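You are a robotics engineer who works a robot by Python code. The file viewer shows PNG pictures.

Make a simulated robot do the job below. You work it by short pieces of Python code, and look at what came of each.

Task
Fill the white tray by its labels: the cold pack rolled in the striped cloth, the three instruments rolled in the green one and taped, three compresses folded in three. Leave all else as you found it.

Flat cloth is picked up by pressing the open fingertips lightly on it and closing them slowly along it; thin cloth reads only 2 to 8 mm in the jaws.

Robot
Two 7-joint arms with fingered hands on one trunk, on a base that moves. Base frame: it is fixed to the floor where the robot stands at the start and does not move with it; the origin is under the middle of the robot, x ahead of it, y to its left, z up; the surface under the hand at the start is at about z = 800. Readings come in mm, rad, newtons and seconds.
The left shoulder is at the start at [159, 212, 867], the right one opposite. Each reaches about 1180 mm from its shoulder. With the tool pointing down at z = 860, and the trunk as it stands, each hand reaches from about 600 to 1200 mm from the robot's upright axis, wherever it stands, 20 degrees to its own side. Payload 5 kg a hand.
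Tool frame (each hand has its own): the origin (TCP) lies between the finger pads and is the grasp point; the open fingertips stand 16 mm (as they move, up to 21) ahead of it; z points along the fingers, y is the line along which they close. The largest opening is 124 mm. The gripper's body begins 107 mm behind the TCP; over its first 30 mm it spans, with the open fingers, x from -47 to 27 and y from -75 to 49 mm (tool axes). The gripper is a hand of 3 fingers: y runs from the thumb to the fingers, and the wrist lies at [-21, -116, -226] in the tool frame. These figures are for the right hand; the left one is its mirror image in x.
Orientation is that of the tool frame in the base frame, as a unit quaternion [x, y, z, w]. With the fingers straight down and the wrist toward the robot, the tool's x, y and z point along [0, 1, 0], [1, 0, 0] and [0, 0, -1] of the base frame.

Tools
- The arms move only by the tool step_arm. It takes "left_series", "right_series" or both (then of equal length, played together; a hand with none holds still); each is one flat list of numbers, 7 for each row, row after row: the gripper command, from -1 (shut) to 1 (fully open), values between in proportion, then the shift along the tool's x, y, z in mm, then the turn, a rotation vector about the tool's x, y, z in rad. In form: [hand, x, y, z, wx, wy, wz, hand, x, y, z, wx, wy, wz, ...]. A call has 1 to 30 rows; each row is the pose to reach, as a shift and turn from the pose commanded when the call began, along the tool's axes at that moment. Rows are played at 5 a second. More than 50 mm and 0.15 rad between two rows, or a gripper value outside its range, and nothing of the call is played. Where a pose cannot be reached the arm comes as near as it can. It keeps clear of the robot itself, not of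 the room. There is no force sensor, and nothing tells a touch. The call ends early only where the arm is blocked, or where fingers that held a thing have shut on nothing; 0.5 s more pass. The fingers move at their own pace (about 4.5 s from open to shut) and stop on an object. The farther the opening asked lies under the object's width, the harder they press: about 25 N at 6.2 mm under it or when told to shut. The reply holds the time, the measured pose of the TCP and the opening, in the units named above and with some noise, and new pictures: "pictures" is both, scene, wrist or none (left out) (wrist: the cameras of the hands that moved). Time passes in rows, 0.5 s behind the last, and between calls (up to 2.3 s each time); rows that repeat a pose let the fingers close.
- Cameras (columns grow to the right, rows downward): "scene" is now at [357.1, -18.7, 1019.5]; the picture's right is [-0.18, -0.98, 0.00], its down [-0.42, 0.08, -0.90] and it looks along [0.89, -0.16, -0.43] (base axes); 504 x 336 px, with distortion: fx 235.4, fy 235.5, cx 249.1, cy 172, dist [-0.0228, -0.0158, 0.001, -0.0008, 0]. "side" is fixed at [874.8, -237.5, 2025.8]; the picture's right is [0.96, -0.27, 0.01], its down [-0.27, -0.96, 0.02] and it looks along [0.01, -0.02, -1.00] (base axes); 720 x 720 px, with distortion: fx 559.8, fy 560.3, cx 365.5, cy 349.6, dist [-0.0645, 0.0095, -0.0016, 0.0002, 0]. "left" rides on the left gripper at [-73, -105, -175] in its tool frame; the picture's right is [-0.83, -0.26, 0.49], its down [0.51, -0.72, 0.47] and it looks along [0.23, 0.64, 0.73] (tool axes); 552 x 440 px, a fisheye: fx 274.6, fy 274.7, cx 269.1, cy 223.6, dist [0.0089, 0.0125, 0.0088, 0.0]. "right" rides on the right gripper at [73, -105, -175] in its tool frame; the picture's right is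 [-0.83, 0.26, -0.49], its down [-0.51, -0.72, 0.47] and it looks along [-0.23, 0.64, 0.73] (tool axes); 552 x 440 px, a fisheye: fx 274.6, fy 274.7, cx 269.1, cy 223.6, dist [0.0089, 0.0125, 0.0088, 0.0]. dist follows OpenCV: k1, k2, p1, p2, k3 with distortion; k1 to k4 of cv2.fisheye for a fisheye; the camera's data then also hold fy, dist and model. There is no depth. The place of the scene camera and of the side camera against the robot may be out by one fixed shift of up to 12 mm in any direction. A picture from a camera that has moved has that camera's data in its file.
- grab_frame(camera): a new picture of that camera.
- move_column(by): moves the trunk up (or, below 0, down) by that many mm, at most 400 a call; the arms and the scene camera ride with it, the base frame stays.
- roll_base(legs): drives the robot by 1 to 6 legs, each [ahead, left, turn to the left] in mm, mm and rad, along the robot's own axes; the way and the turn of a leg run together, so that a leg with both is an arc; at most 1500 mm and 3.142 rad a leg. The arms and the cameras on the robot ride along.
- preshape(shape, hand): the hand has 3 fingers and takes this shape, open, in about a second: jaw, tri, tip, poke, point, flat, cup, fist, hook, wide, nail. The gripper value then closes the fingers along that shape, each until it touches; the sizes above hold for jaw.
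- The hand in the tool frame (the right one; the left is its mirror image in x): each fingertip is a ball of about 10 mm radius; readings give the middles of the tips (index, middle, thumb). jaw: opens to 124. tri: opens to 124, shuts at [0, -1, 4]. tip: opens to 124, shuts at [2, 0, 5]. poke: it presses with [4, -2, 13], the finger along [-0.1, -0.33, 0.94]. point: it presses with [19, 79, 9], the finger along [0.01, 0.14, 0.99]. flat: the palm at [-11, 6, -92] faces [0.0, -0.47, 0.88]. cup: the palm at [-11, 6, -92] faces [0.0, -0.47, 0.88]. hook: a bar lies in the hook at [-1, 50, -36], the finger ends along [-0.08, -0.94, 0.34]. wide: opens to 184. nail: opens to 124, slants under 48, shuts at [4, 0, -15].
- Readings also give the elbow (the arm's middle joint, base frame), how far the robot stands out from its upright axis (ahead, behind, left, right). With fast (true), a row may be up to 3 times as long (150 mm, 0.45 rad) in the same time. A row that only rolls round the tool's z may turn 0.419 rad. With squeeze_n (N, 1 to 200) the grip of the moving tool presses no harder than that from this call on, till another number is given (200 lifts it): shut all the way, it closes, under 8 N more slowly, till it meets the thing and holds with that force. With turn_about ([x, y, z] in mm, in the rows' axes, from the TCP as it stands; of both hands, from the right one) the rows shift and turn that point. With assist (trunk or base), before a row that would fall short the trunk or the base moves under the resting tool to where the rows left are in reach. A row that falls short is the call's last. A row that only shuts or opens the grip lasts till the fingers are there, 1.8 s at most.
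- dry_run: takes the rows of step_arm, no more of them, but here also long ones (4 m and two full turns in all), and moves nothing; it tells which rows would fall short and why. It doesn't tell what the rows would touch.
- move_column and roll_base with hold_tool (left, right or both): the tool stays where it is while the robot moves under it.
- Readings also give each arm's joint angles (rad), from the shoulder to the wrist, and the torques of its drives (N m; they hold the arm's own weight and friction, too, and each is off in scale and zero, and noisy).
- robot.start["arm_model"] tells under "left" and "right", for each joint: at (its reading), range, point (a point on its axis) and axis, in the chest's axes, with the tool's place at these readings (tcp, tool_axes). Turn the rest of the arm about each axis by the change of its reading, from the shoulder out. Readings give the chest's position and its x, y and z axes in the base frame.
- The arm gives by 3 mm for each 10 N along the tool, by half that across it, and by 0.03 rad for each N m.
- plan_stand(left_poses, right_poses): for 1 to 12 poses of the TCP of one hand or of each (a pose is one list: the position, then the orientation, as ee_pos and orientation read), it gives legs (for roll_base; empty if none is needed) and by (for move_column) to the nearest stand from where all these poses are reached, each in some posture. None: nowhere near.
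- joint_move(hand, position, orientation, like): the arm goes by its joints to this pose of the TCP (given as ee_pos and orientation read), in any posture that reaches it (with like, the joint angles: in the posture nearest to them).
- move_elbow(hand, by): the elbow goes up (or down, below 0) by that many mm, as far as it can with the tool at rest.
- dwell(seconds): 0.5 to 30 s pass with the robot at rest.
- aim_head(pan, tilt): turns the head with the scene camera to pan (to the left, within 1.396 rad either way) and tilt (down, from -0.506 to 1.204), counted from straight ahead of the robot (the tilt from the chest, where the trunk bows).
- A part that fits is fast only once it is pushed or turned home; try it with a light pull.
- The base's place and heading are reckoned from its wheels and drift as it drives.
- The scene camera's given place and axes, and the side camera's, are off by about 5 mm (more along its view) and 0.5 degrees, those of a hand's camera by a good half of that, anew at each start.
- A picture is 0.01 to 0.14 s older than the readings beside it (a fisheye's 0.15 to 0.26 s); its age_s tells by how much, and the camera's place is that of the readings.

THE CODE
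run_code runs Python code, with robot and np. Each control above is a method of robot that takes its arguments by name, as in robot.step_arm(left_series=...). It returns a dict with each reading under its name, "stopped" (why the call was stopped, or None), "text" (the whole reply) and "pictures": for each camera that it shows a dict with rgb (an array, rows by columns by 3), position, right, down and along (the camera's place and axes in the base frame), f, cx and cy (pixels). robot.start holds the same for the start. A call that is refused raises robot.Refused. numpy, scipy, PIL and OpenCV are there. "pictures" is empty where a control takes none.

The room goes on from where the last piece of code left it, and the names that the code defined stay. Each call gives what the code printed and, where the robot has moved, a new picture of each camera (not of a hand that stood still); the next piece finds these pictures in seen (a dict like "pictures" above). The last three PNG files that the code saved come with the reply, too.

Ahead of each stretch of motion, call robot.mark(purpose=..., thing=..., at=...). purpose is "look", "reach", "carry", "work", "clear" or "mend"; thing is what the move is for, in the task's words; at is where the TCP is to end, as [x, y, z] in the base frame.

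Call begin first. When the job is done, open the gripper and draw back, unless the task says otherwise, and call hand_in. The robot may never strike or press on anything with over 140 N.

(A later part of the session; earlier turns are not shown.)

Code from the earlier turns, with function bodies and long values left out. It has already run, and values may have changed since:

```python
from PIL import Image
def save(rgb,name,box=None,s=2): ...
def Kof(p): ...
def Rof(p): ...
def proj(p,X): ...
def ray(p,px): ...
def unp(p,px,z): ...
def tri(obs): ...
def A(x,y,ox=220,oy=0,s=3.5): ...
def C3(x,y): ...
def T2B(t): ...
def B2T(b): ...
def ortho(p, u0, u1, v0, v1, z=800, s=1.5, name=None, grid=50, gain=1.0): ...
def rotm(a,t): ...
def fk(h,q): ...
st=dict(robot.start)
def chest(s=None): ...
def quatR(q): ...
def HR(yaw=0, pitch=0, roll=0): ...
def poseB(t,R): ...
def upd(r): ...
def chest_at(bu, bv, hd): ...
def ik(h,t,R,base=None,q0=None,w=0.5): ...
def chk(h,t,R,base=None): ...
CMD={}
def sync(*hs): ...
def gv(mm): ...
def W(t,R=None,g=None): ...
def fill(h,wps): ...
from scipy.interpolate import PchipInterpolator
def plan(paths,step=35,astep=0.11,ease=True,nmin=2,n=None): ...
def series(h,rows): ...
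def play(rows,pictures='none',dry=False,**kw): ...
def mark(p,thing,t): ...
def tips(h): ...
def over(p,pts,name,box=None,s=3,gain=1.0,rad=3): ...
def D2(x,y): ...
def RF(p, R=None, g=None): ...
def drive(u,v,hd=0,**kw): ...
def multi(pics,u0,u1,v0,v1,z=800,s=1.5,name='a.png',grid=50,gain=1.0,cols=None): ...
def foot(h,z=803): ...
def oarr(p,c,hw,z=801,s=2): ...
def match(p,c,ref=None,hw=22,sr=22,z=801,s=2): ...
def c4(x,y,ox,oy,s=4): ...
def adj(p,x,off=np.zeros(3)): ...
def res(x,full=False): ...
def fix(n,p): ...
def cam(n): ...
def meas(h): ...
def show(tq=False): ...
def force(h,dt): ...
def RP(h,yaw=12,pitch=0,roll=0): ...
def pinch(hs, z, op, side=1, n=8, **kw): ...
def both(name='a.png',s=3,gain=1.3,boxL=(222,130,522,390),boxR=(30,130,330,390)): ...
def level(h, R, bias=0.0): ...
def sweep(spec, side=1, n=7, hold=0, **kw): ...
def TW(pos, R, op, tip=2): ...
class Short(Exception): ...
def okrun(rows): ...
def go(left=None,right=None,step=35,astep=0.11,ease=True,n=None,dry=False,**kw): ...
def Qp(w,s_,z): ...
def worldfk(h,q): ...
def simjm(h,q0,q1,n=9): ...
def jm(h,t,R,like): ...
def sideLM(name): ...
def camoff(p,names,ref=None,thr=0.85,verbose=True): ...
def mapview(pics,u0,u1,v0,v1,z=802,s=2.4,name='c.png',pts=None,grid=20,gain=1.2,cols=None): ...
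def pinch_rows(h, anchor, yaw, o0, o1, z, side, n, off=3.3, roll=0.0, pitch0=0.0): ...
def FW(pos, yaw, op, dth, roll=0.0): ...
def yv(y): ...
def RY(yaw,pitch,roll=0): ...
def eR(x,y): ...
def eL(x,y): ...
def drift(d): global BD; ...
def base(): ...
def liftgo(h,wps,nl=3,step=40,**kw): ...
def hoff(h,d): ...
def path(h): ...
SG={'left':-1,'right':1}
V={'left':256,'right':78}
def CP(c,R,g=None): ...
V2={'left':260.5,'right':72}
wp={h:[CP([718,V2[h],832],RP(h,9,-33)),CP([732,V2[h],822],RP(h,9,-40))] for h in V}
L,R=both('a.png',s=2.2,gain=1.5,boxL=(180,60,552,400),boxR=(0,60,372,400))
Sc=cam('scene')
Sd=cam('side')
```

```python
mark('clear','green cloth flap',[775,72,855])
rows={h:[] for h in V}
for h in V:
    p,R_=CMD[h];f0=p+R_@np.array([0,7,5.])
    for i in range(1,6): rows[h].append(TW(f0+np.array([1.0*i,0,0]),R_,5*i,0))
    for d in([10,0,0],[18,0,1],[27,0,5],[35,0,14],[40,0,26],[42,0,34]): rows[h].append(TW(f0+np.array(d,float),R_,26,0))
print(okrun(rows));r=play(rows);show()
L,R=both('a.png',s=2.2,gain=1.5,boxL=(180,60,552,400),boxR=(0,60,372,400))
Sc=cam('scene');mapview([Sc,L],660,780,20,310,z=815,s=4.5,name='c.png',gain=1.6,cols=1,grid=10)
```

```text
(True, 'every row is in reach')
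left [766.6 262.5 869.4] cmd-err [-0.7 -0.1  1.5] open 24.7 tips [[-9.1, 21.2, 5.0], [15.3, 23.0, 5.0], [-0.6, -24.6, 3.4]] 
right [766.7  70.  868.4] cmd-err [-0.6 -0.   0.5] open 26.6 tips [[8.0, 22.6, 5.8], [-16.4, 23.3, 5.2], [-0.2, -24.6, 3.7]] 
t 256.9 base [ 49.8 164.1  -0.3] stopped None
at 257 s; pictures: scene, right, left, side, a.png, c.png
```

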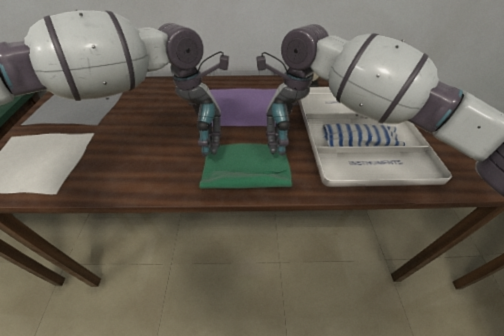

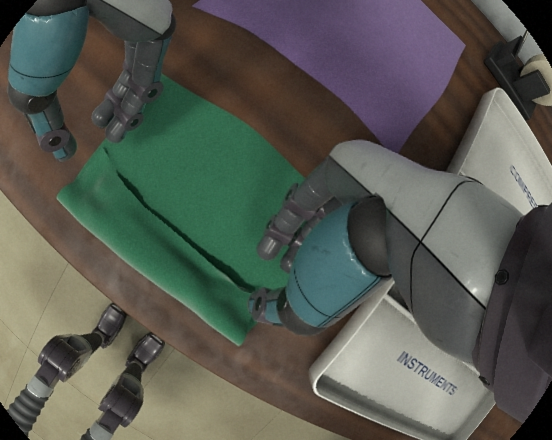

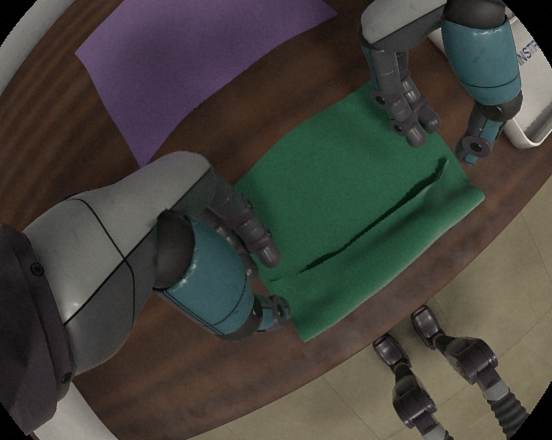

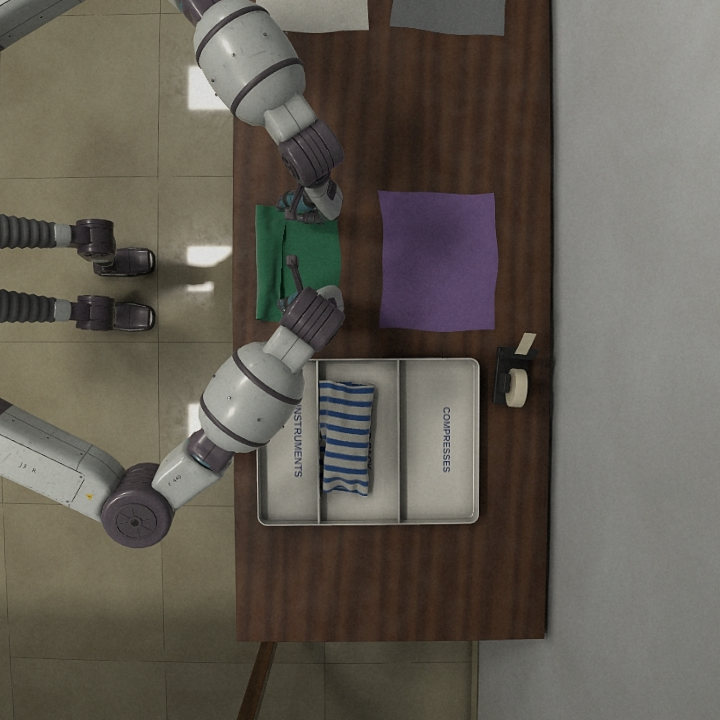

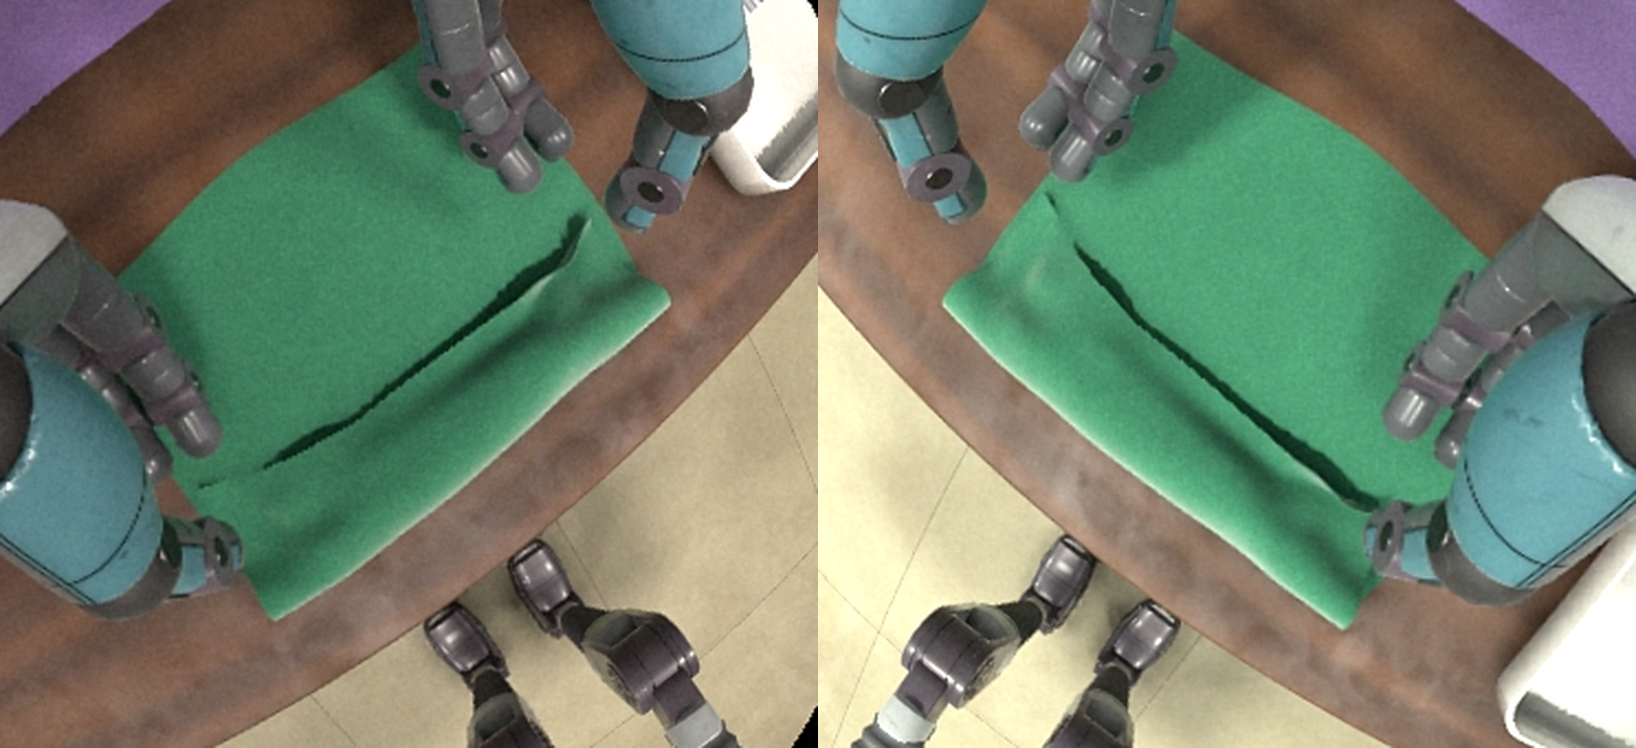

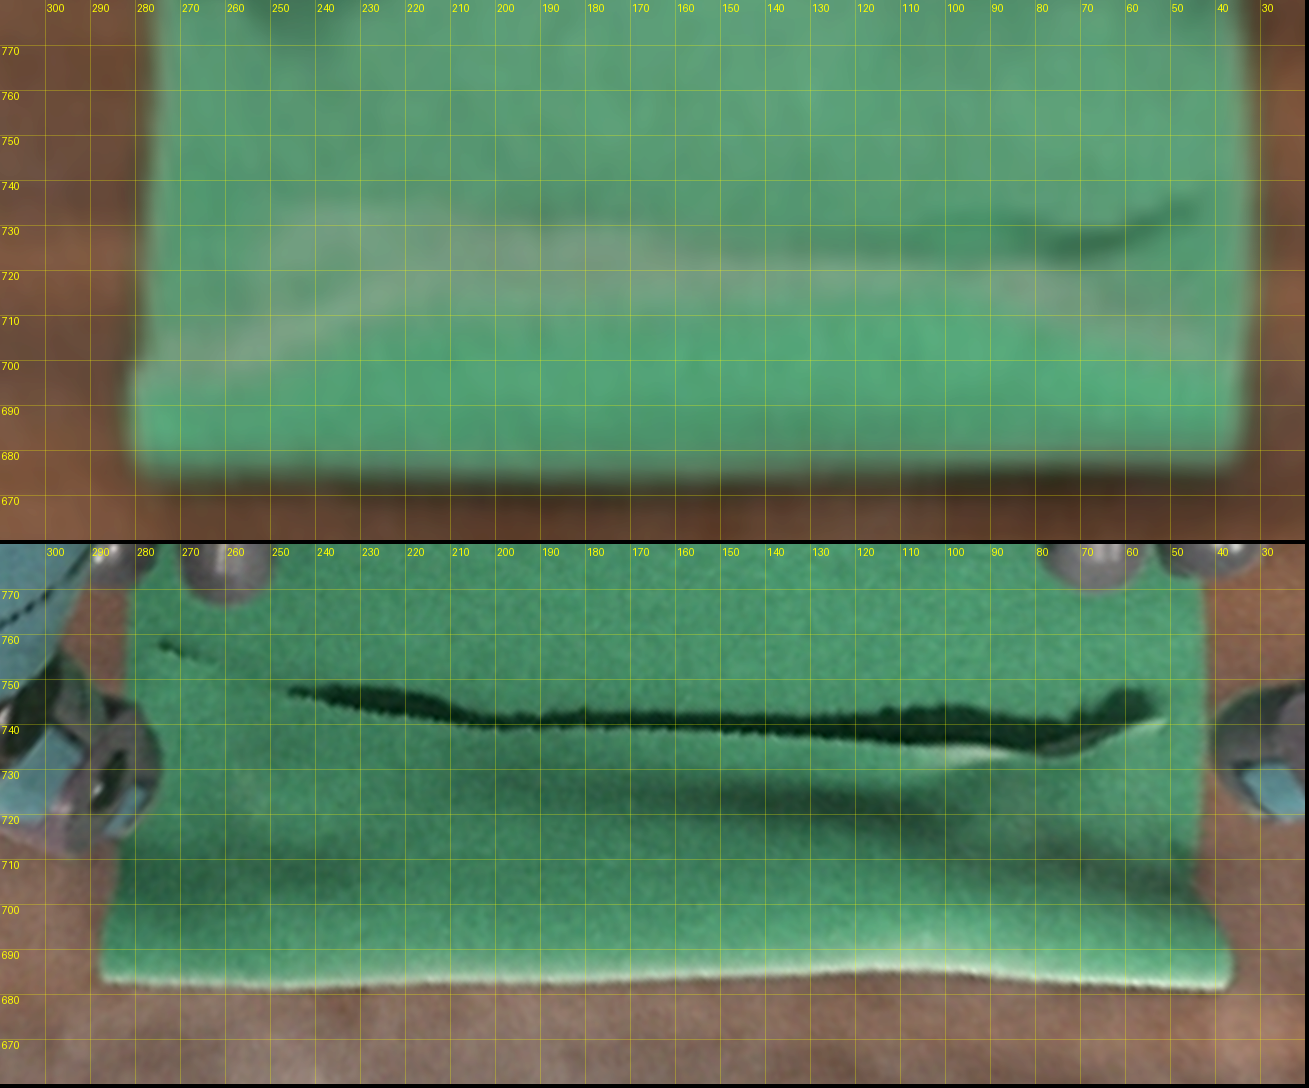

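```python
def TF(T,F,v,yaw=0,roll=0):
    T=np.array(T,float);F=np.array(F,float);d=F-T;D=np.linalg.norm(d);op=D-20.5
    pit=np.degrees(np.arctan2(d[1],d[0])+np.arcsin(1.3/D));R=rotm([0,1,0],-np.radians(pit))@HR(yaw,0,roll)
    m=(T+F)/2;return W(np.array([m[0],v,m[1]])-R@np.array([0,-0.8,4.35]),R,gv(op))
mark('work','green cloth roll: tuck the flap',[704,168,826])
wr=[W([750,120,880],HR(5,-25),gv(48)),TF((668,858),(753,846),168),TF((668,826),(753,814.5),168)]
wl=[W([775,330,880],HR(-22,-20)),W([785,375,875],HR(-42,5)),W([790,385,865],HR(-50,15))]
go(right=wr,left=wl,step=22,astep=0.1);show();print(tips('right'))
L,R=both('a.png',s=2.2,gain=1.5,boxL=(180,60,552,400),boxR=(0,60,372,400))
```

```text
left [789.  385.  866.2] cmd-err [-1.   0.   1.2] open 24.7 tips [[-9.1, 21.2, 5.0], [15.3, 23.0, 5.0], [-0.6, -24.6, 3.4]] 
right [710.2 168.  825. ] cmd-err [-1.6  0.   0.6] open 63.5 tips [[9.4, 42.1, 4.9], [-15.2, 42.4, 5.5], [-0.6, -43.4, 3.9]] 
t 260.0 base [ 49.9 164.1  -0.3] stopped None
[[751.5 177.4 815.2]
 [751.7 152.8 814.6]
 [666.7 167.5 826.3]]
at 260 s; pictures: scene, right, left, side, a.png
```

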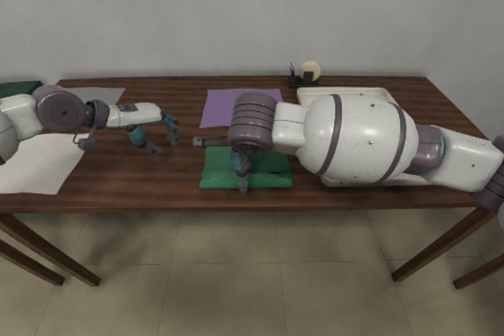

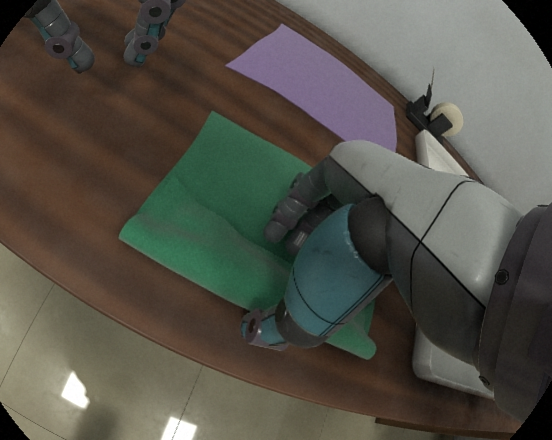

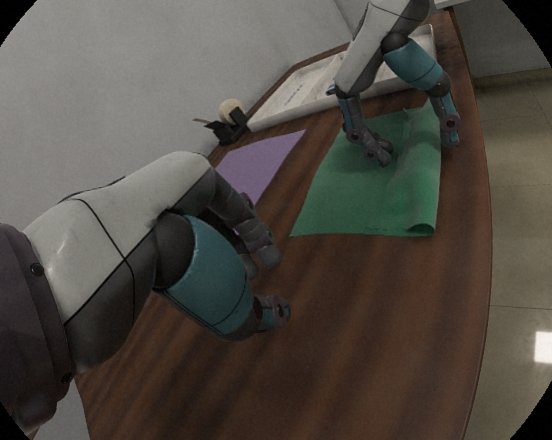

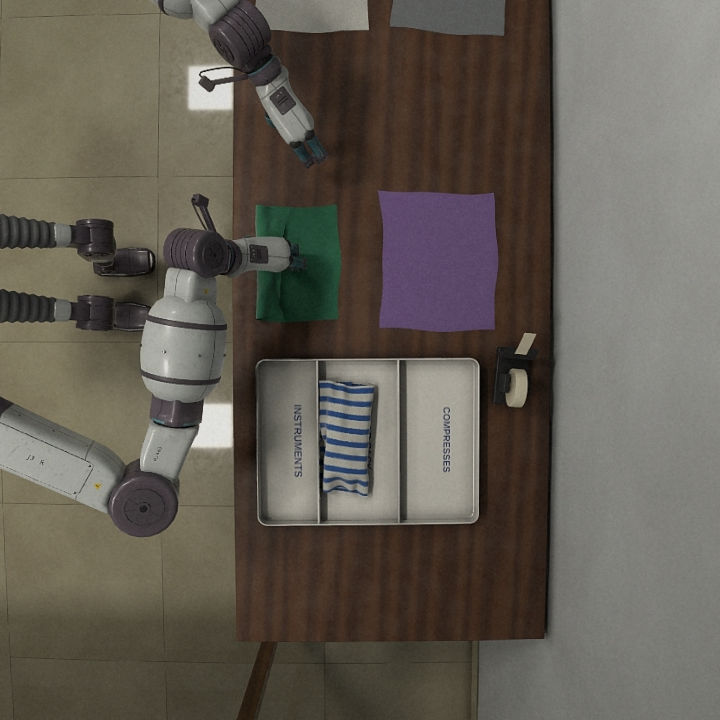

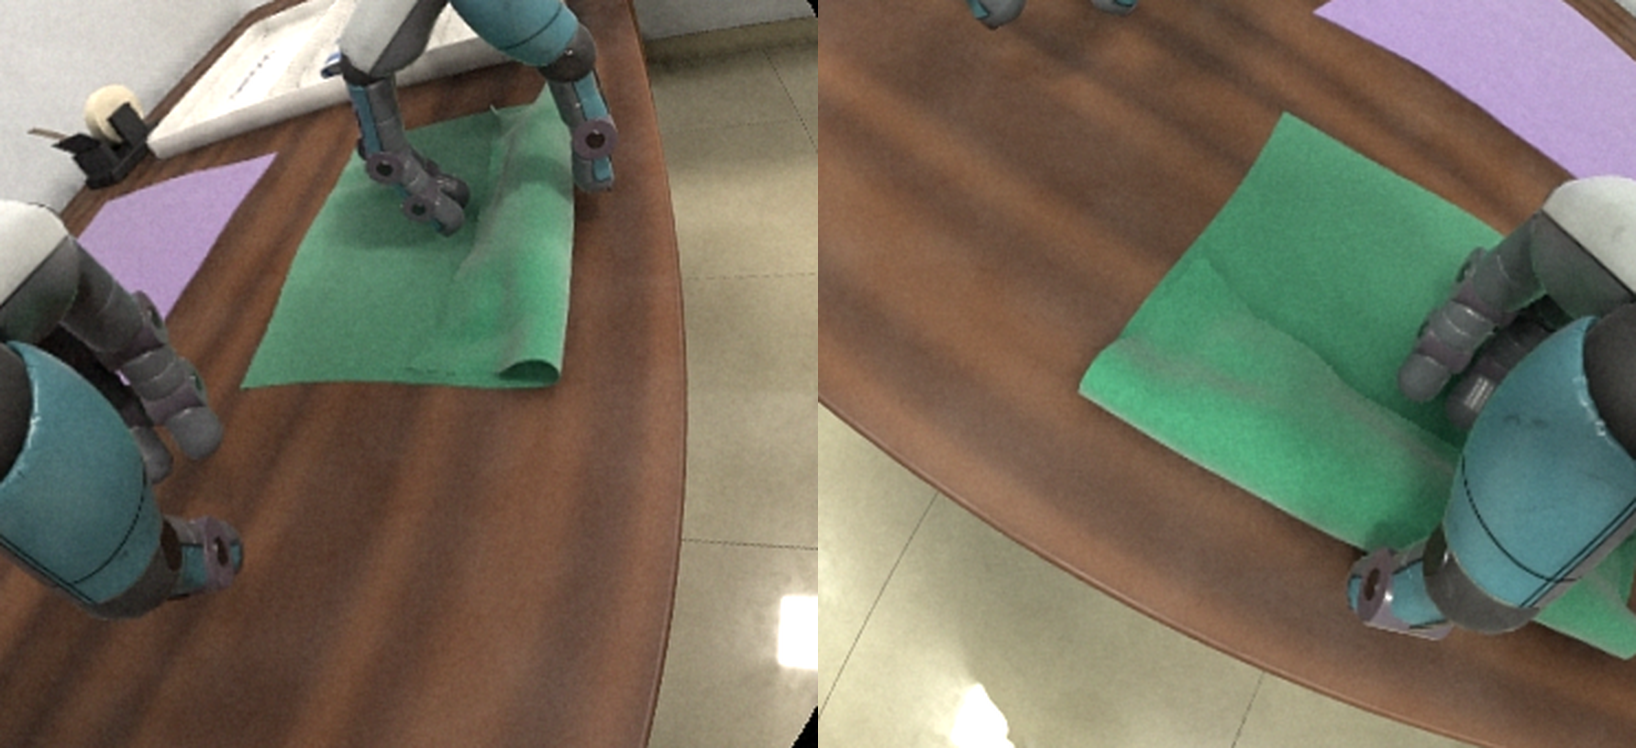

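```python
def lookL(name='a.png',box=(300,70,500,260),s=5,gain=1.6):
    L=cam('left');R=cam('right')
    A=Image.fromarray(np.clip(L['rgb']*gain,0,255).astype(np.uint8)).crop(box);A=A.resize((int(A.width*s),int(A.height*s)),Image.LANCZOS)
    B=Image.fromarray(np.clip(R['rgb']*gain*.85,0,255).astype(np.uint8)).crop((80,100,400,400));k=A.height/B.height;B=B.resize((int(B.width*k),A.height),Image.LANCZOS)
    O=Image.new('RGB',(A.width+B.width,A.height));O.paste(A,(0,0));O.paste(B,(A.width,0));O.save(name);return L,R
rows={'right':[TF((668+12*f,826+3*f),(753-22*f,813.3+1.0*f),168) for f in np.linspace(0,1,9)[1:]]}
print(okrun(rows));play(rows,squeeze_n=8);show();print(tips('right'))
L,R=lookL()
```

```text
(True, 'every row is in reach')
left [788.9 384.8 866. ] cmd-err [-1.1 -0.2  1. ] open 24.7 tips [[-9.1, 21.2, 5.0], [15.3, 23.0, 5.0], [-0.6, -24.6, 3.4]] 
right [706.6 167.7 826.4] cmd-err [-0.8 -0.3  0.8] open 35.3 tips [[8.5, 25.9, 3.8], [-15.2, 25.6, 4.1], [0.7, -26.6, 3.0]] 
t 262.1 base [ 49.9 164.1  -0.3] stopped None
[[730.7 176.1 816.2]
 [730.3 152.4 816. ]
 [680.1 168.4 830.3]]
at 263 s; pictures: scene, right, side
```

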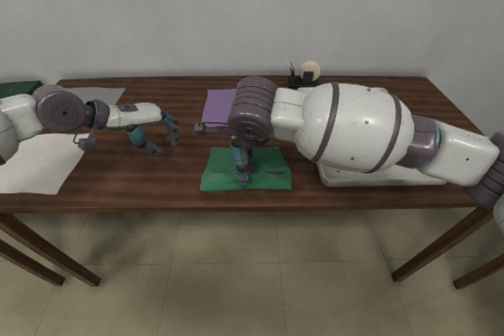

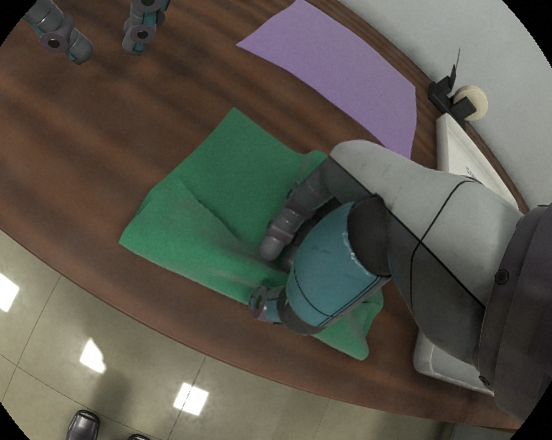

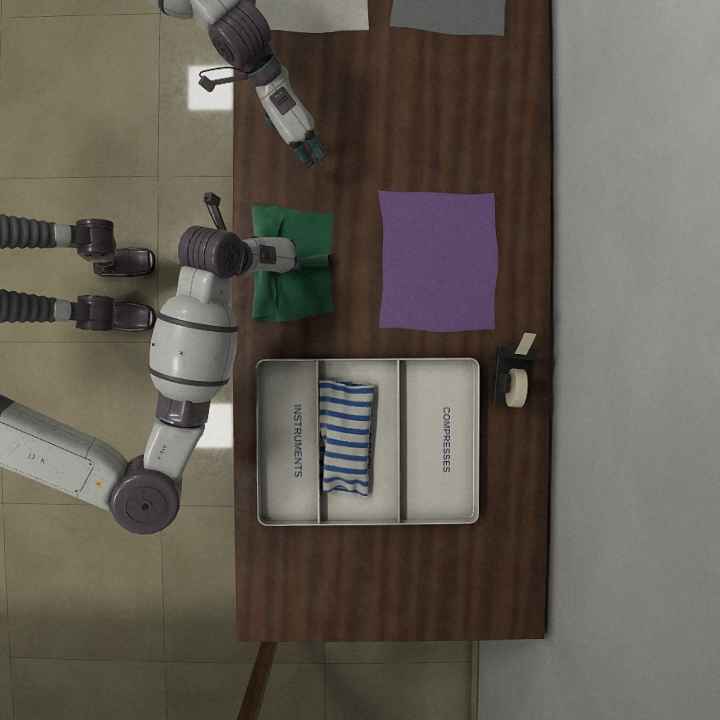

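View /tmp/a.png

```text
The path /tmp/a.png does not exist. Please provide a valid path.
```

```python
L,R=lookL('b.png');Sd=cam('side')
mapview([Sd,L,R],640,880,10,320,z=806,s=2.0,name='c.png',gain=1.6)
```

```text
at 263 s; pictures: c.png
```

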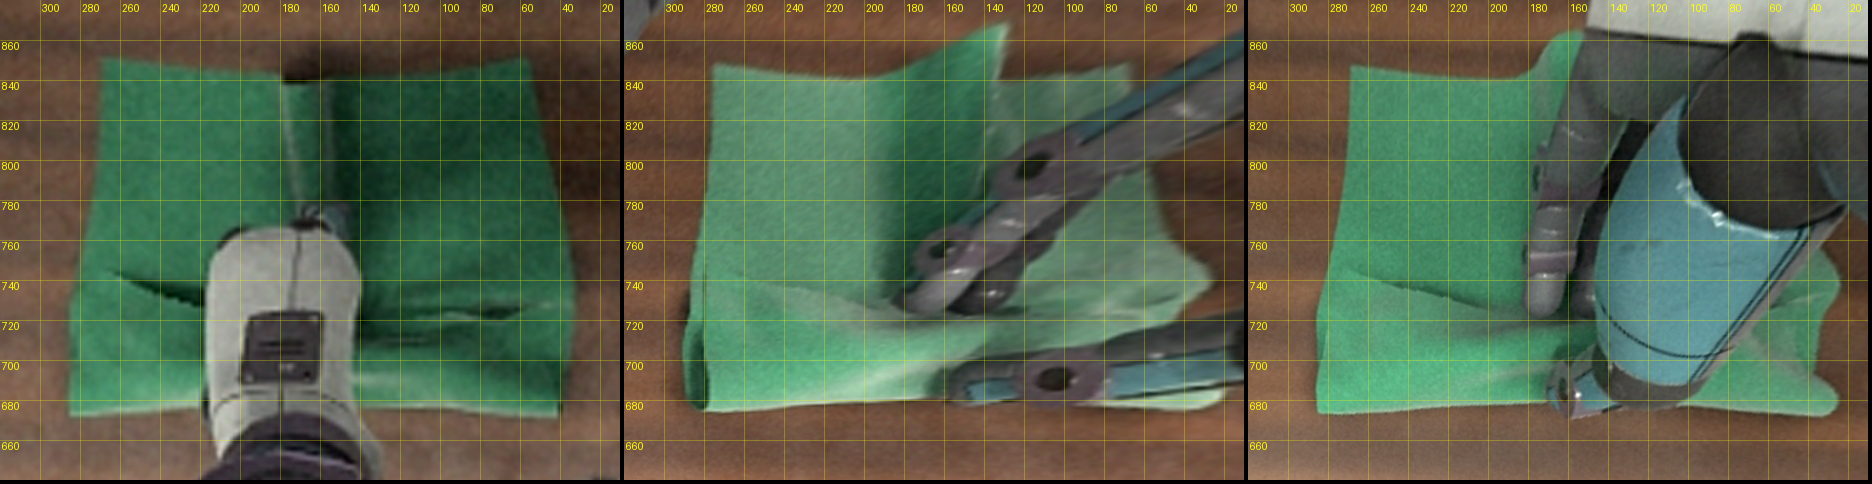

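```python
def lookL(name='a.png',box=(300,70,500,260),s=4,gain=1.6):
    L=cam('left');R=cam('right')
    A=Image.fromarray(np.clip(L['rgb']*gain,0,255).astype(np.uint8)).crop(box);A=A.resize((int(A.width*s),int(A.height*s)),Image.LANCZOS)
    B=Image.fromarray(np.clip(R['rgb']*gain*.85,0,255).astype(np.uint8)).crop((80,100,400,400));k=A.height/B.height;B=B.resize((int(B.width*k),A.height),Image.LANCZOS)
    O=Image.new('RGB',(A.width+B.width,A.height));O.paste(A,(0,0));O.paste(B,(A.width,0));O.save(name);return L,R
L,R=lookL('a.png');Sc=cam('scene')
save(np.clip(Sc['rgb']*1.5,0,255).astype(np.uint8),'b.png',(185,125,305,200),9)
```

```text
at 263 s; pictures: a.png, b.png
```

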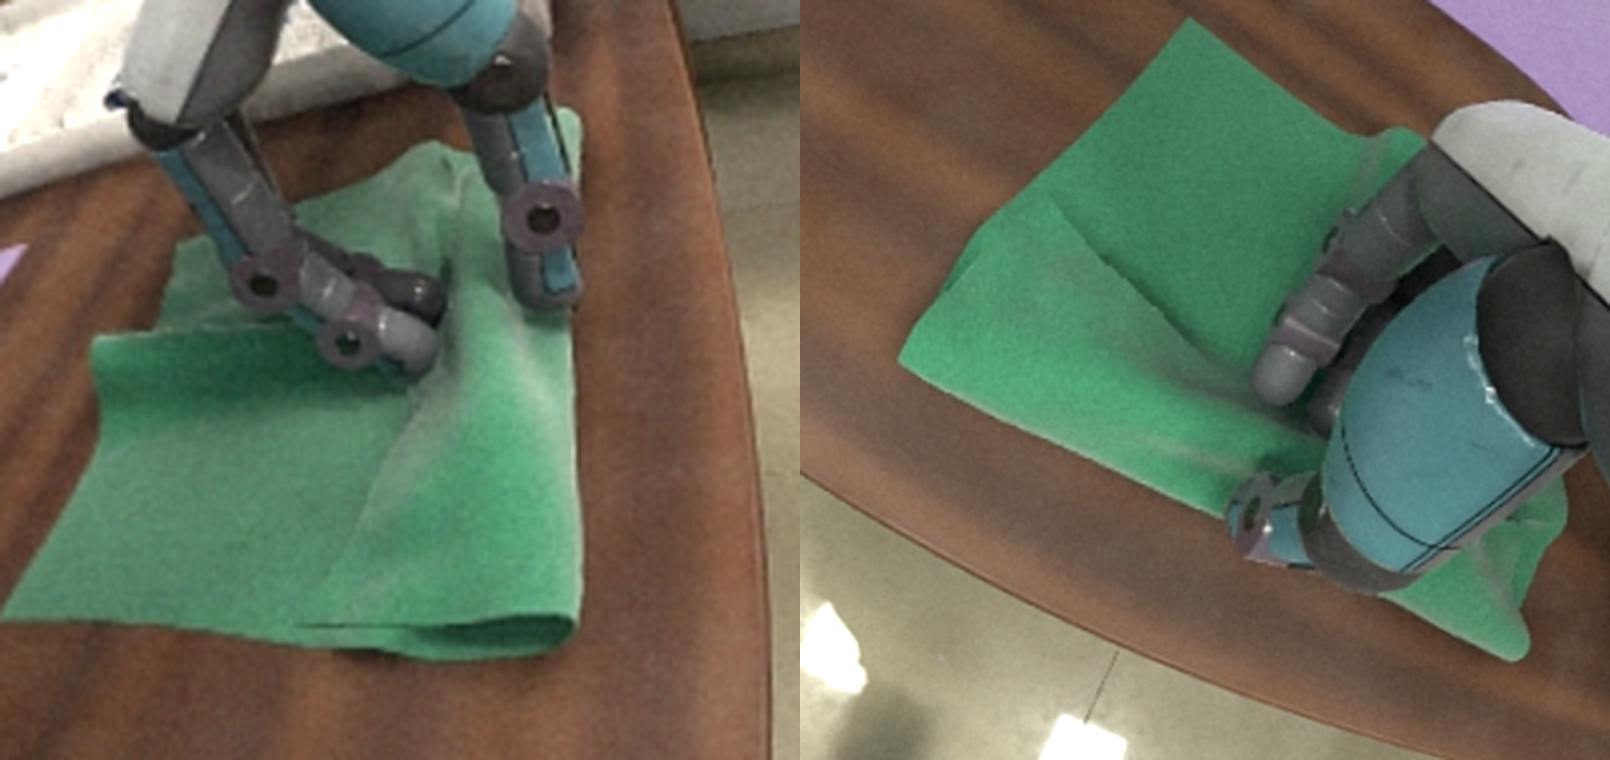

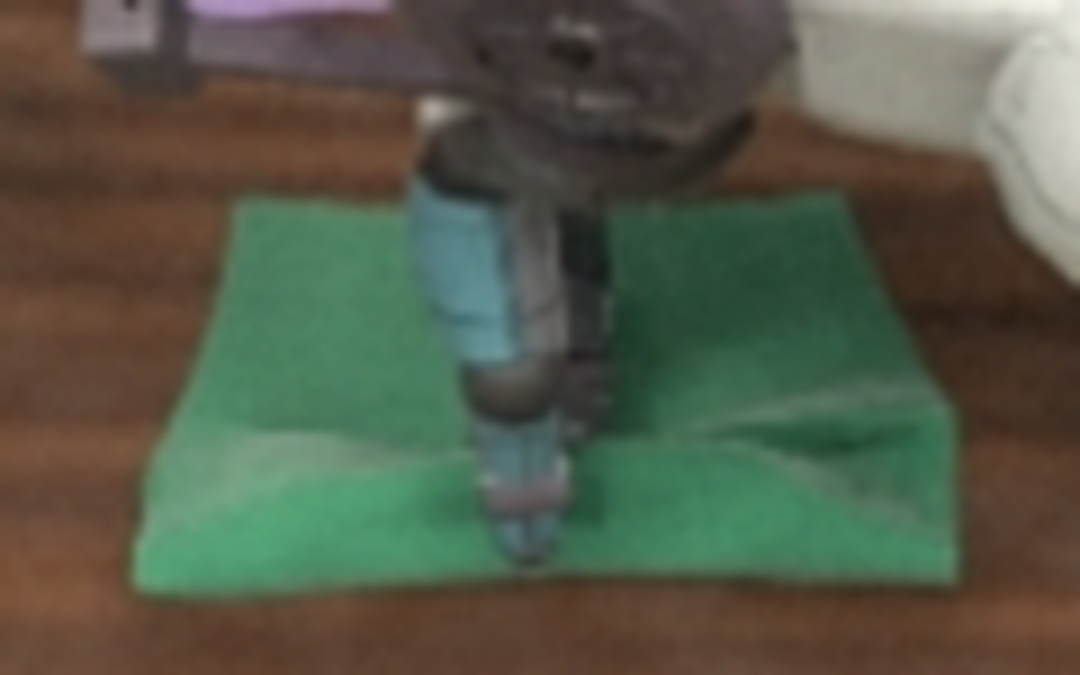

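```python
mark('work','green cloth roll',[735,168,830])
def stroke(h,pts,v,n,yaw=0,roll=0):
    P=np.array(pts,float);s=np.r_[0,np.cumsum(np.linalg.norm(np.diff(P[:,:2],axis=0),axis=1))];Q=PchipInterpolator(s,P)(np.linspace(0,s[-1],n+1)[1:])
    return [TF(q[:2],q[2:],v,yaw,roll) for q in Q]
rows={'right':stroke('right',[(680,829,731,814),(692,833,745,813),(708,835,761,815),(716,835,769,816)],168,7)}
print(okrun(rows));play(rows);show();print(tips('right'))
L,R=lookL('a.png');Sd=cam('side')
mapview([Sd,R],640,880,10,320,z=806,s=2.4,name='c.png',gain=1.6)
```

```text
(True, 'every row is in reach')
left [788.9 384.8 865.9] cmd-err [-1.1 -0.2  0.9] open 24.7 tips [[-9.1, 21.2, 5.0], [15.3, 23.0, 5.0], [-0.6, -24.6, 3.4]] 
right [744.  167.6 829.3] cmd-err [-0.7 -0.4 -0. ] open 36.9 tips [[9.2, 26.7, 5.0], [-14.6, 27.5, 4.8], [0.0, -29.2, 3.5]] 
t 265.0 base [ 49.8 164.1  -0.3] stopped None
[[767.7 176.8 816.1]
 [768.5 153.  816.1]
 [715.2 167.7 835.3]]
at 265 s; pictures: scene, right, side, a.png, c.png
```

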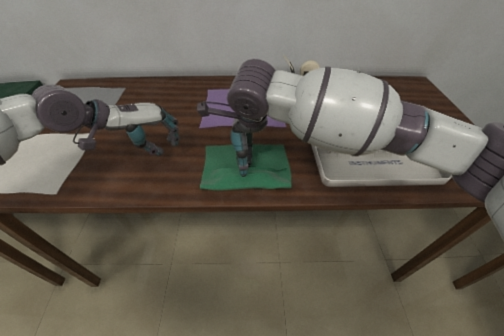

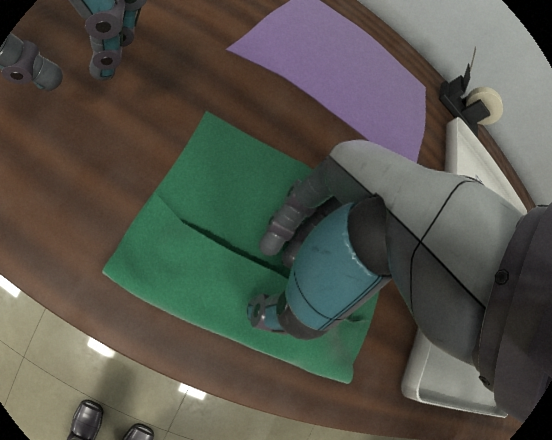

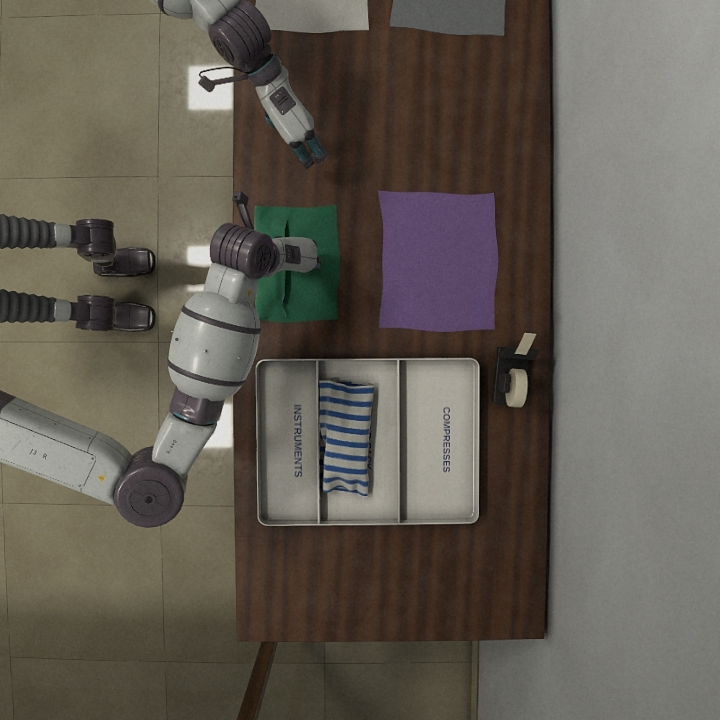

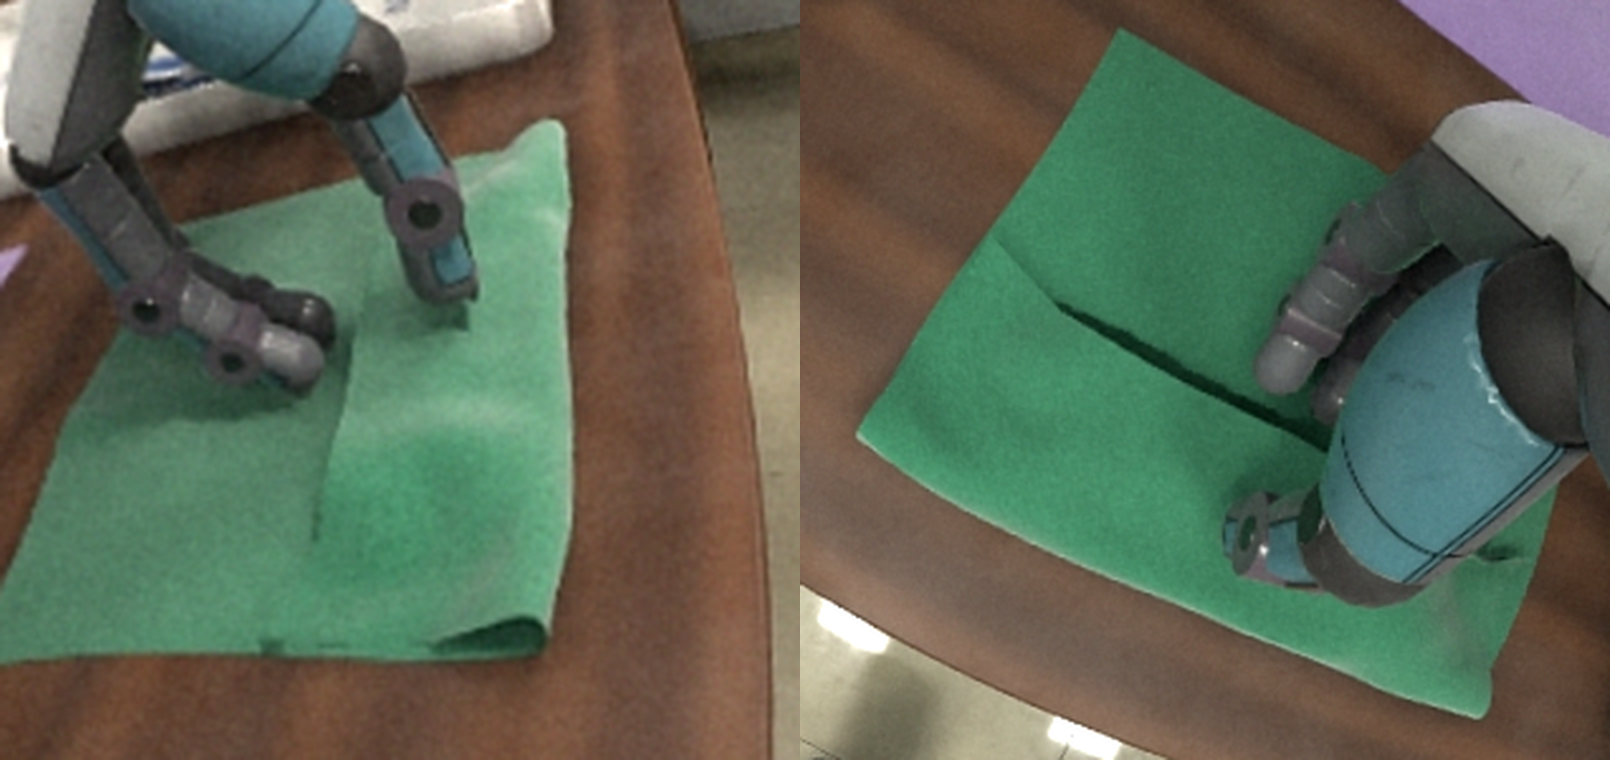

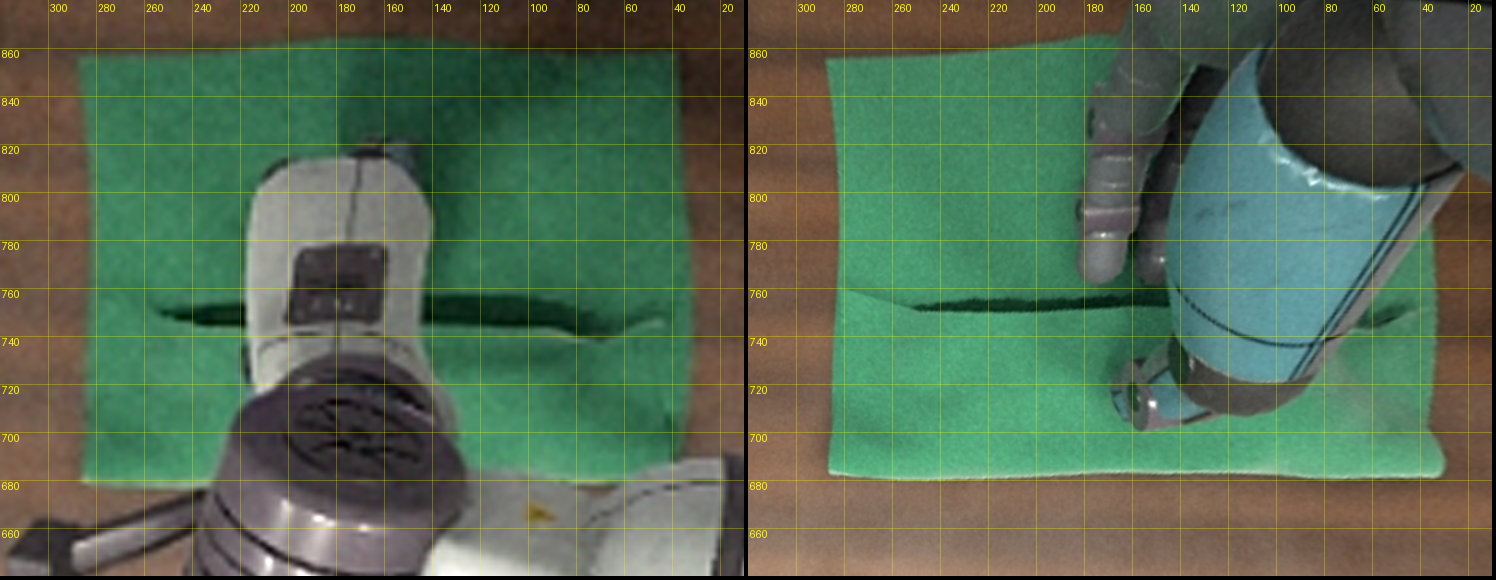

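```python
Sc=cam('scene');mapview([Sc,R,L],660,790,20,310,z=815,s=3.2,name='c.png',gain=1.6,cols=1,grid=10)
print(st['right_joint angles'])
for sgn in(1,-1):
    q=np.array(st['right_joint angles'])
    for th in range(0,181,30):
        Rz=rotm([0,0,1],np.radians(sgn*th));p=np.array([786,180,818.])+Rz@np.array([-58,6,0.])
        q,e,a,el=ik('right',p,Rz@HR(0,2),None,q);print(sgn*th,np.round(p),'%.0f %.0f'%(e,a),np.round(q,2),np.round(el))
```

```text
[1.785, 0.553, -1.365, 1.847, 0.998, -1.567, 1.234]
0 [728. 186. 818.] 0 0 [ 1.9  0.6 -1.6  2.1  0.6 -1.5  1.6] [ 540. -272. 1082.]
30 [733. 156. 818.] 0 0 [ 1.8  0.8 -1.5  2.   0.8 -1.1  0.9] [ 490. -341. 1071.]
60 [752. 133. 818.] 0 0 [ 1.8  0.8 -1.4  1.9  1.3 -0.9  0. ] [ 470. -358. 1055.]
90 [780. 122. 818.] 0 0 [ 1.7  0.7 -1.2  1.6  1.7 -1.1 -0.8] [ 491. -318. 1023.]
120 [810. 127. 818.] 0 0 [ 1.8  0.5 -1.3  1.3  1.9 -1.4 -1.4] [ 544. -246. 1047.]
150 [833. 146. 818.] 0 0 [ 2.   0.3 -1.6  1.   2.1 -1.7 -1.9] [ 592. -148. 1109.]
180 [844. 174. 818.] 0 0 [ 2.1  0.1 -1.9  0.8  2.2 -1.9 -2.5] [ 608.  -41. 1144.]
0 [728. 186. 818.] 0 0 [ 1.9  0.6 -1.6  2.1  0.6 -1.5  1.6] [ 540. -272. 1082.]
-30 [739. 214. 818.] 0 0 [ 2.2  0.3 -1.9  1.9  0.9 -1.6  2.2] [ 594. -160. 1185.]
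-60 [762. 233. 818.] 0 0 [ 2.3  0.1 -2.   1.6  1.3 -1.7  2.6] [ 605.  -62. 1232.]
-90 [792. 238. 818.] 0 0 [ 2.3 -0.  -2.1  1.3  1.7 -1.7  2.8] [ 602.    5. 1241.]
-120 [820. 227. 818.] 0 0 [ 2.3 -0.2 -2.4  1.   2.2 -1.7  3. ] [ 590.   67. 1250.]
-150 [839. 204. 818.] 20 9 [ 2.1 -0.3 -2.5  0.4  2.5 -2.   3. ] [ 586.  100. 1146.]
-180 [844. 174. 818.] 44 28 [ 2.1 -0.2 -2.5  0.3  2.7 -2.   3. ] [ 595.   57. 1117.]
at 265 s; pictures: c.png
```

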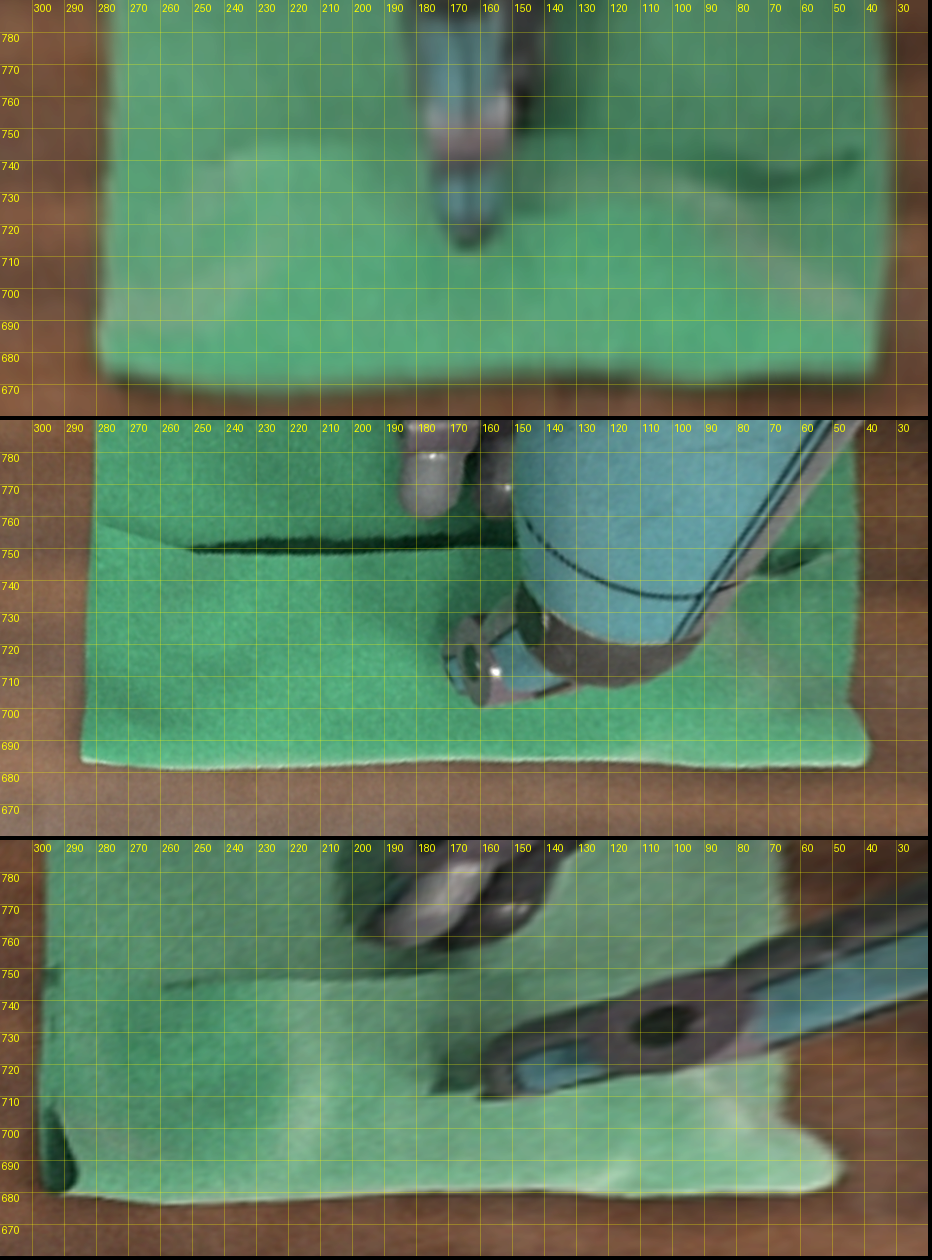

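```python
mark('reach','green cloth bundle',[711,166,818])
wr=[TF((690,842),(762,828),166),TF((666,836),(754,832),166),TF((664,813),(753,817),166)]
go(right=wr,n=8)
rows={'right':[TF((664+14*f,813-1.0*f),(753-13*f,817-1.5*f),166) for f in np.linspace(0,1,7)[1:]]};rows['right']+=[rows['right'][-1]]
play(rows,squeeze_n=8);show();print(tips('right'))
L,R=lookL('a.png');Sd=cam('side')
mapview([Sd,R],640,880,10,320,z=806,s=2.4,name='c.png',gain=1.6)
```

```text
left [788.5 384.8 866.3] cmd-err [-1.5 -0.2  1.3] open 24.7 tips [[-9.1, 21.2, 5.0], [15.3, 23.0, 5.0], [-0.6, -24.6, 3.4]] 
right [708.  166.  821.4] cmd-err [-1.5 -0.   3.3] open 47.1 tips [[8.2, 32.6, 5.0], [-15.0, 33.7, 3.9], [-0.2, -30.7, 2.6]] 
t 268.6 base [ 49.9 164.1  -0.3] stopped None
[[740.9 174.1 818.9]
 [741.9 150.9 820. ]
 [677.6 165.8 816.6]]
at 269 s; pictures: scene, right, side, a.png, c.png
```

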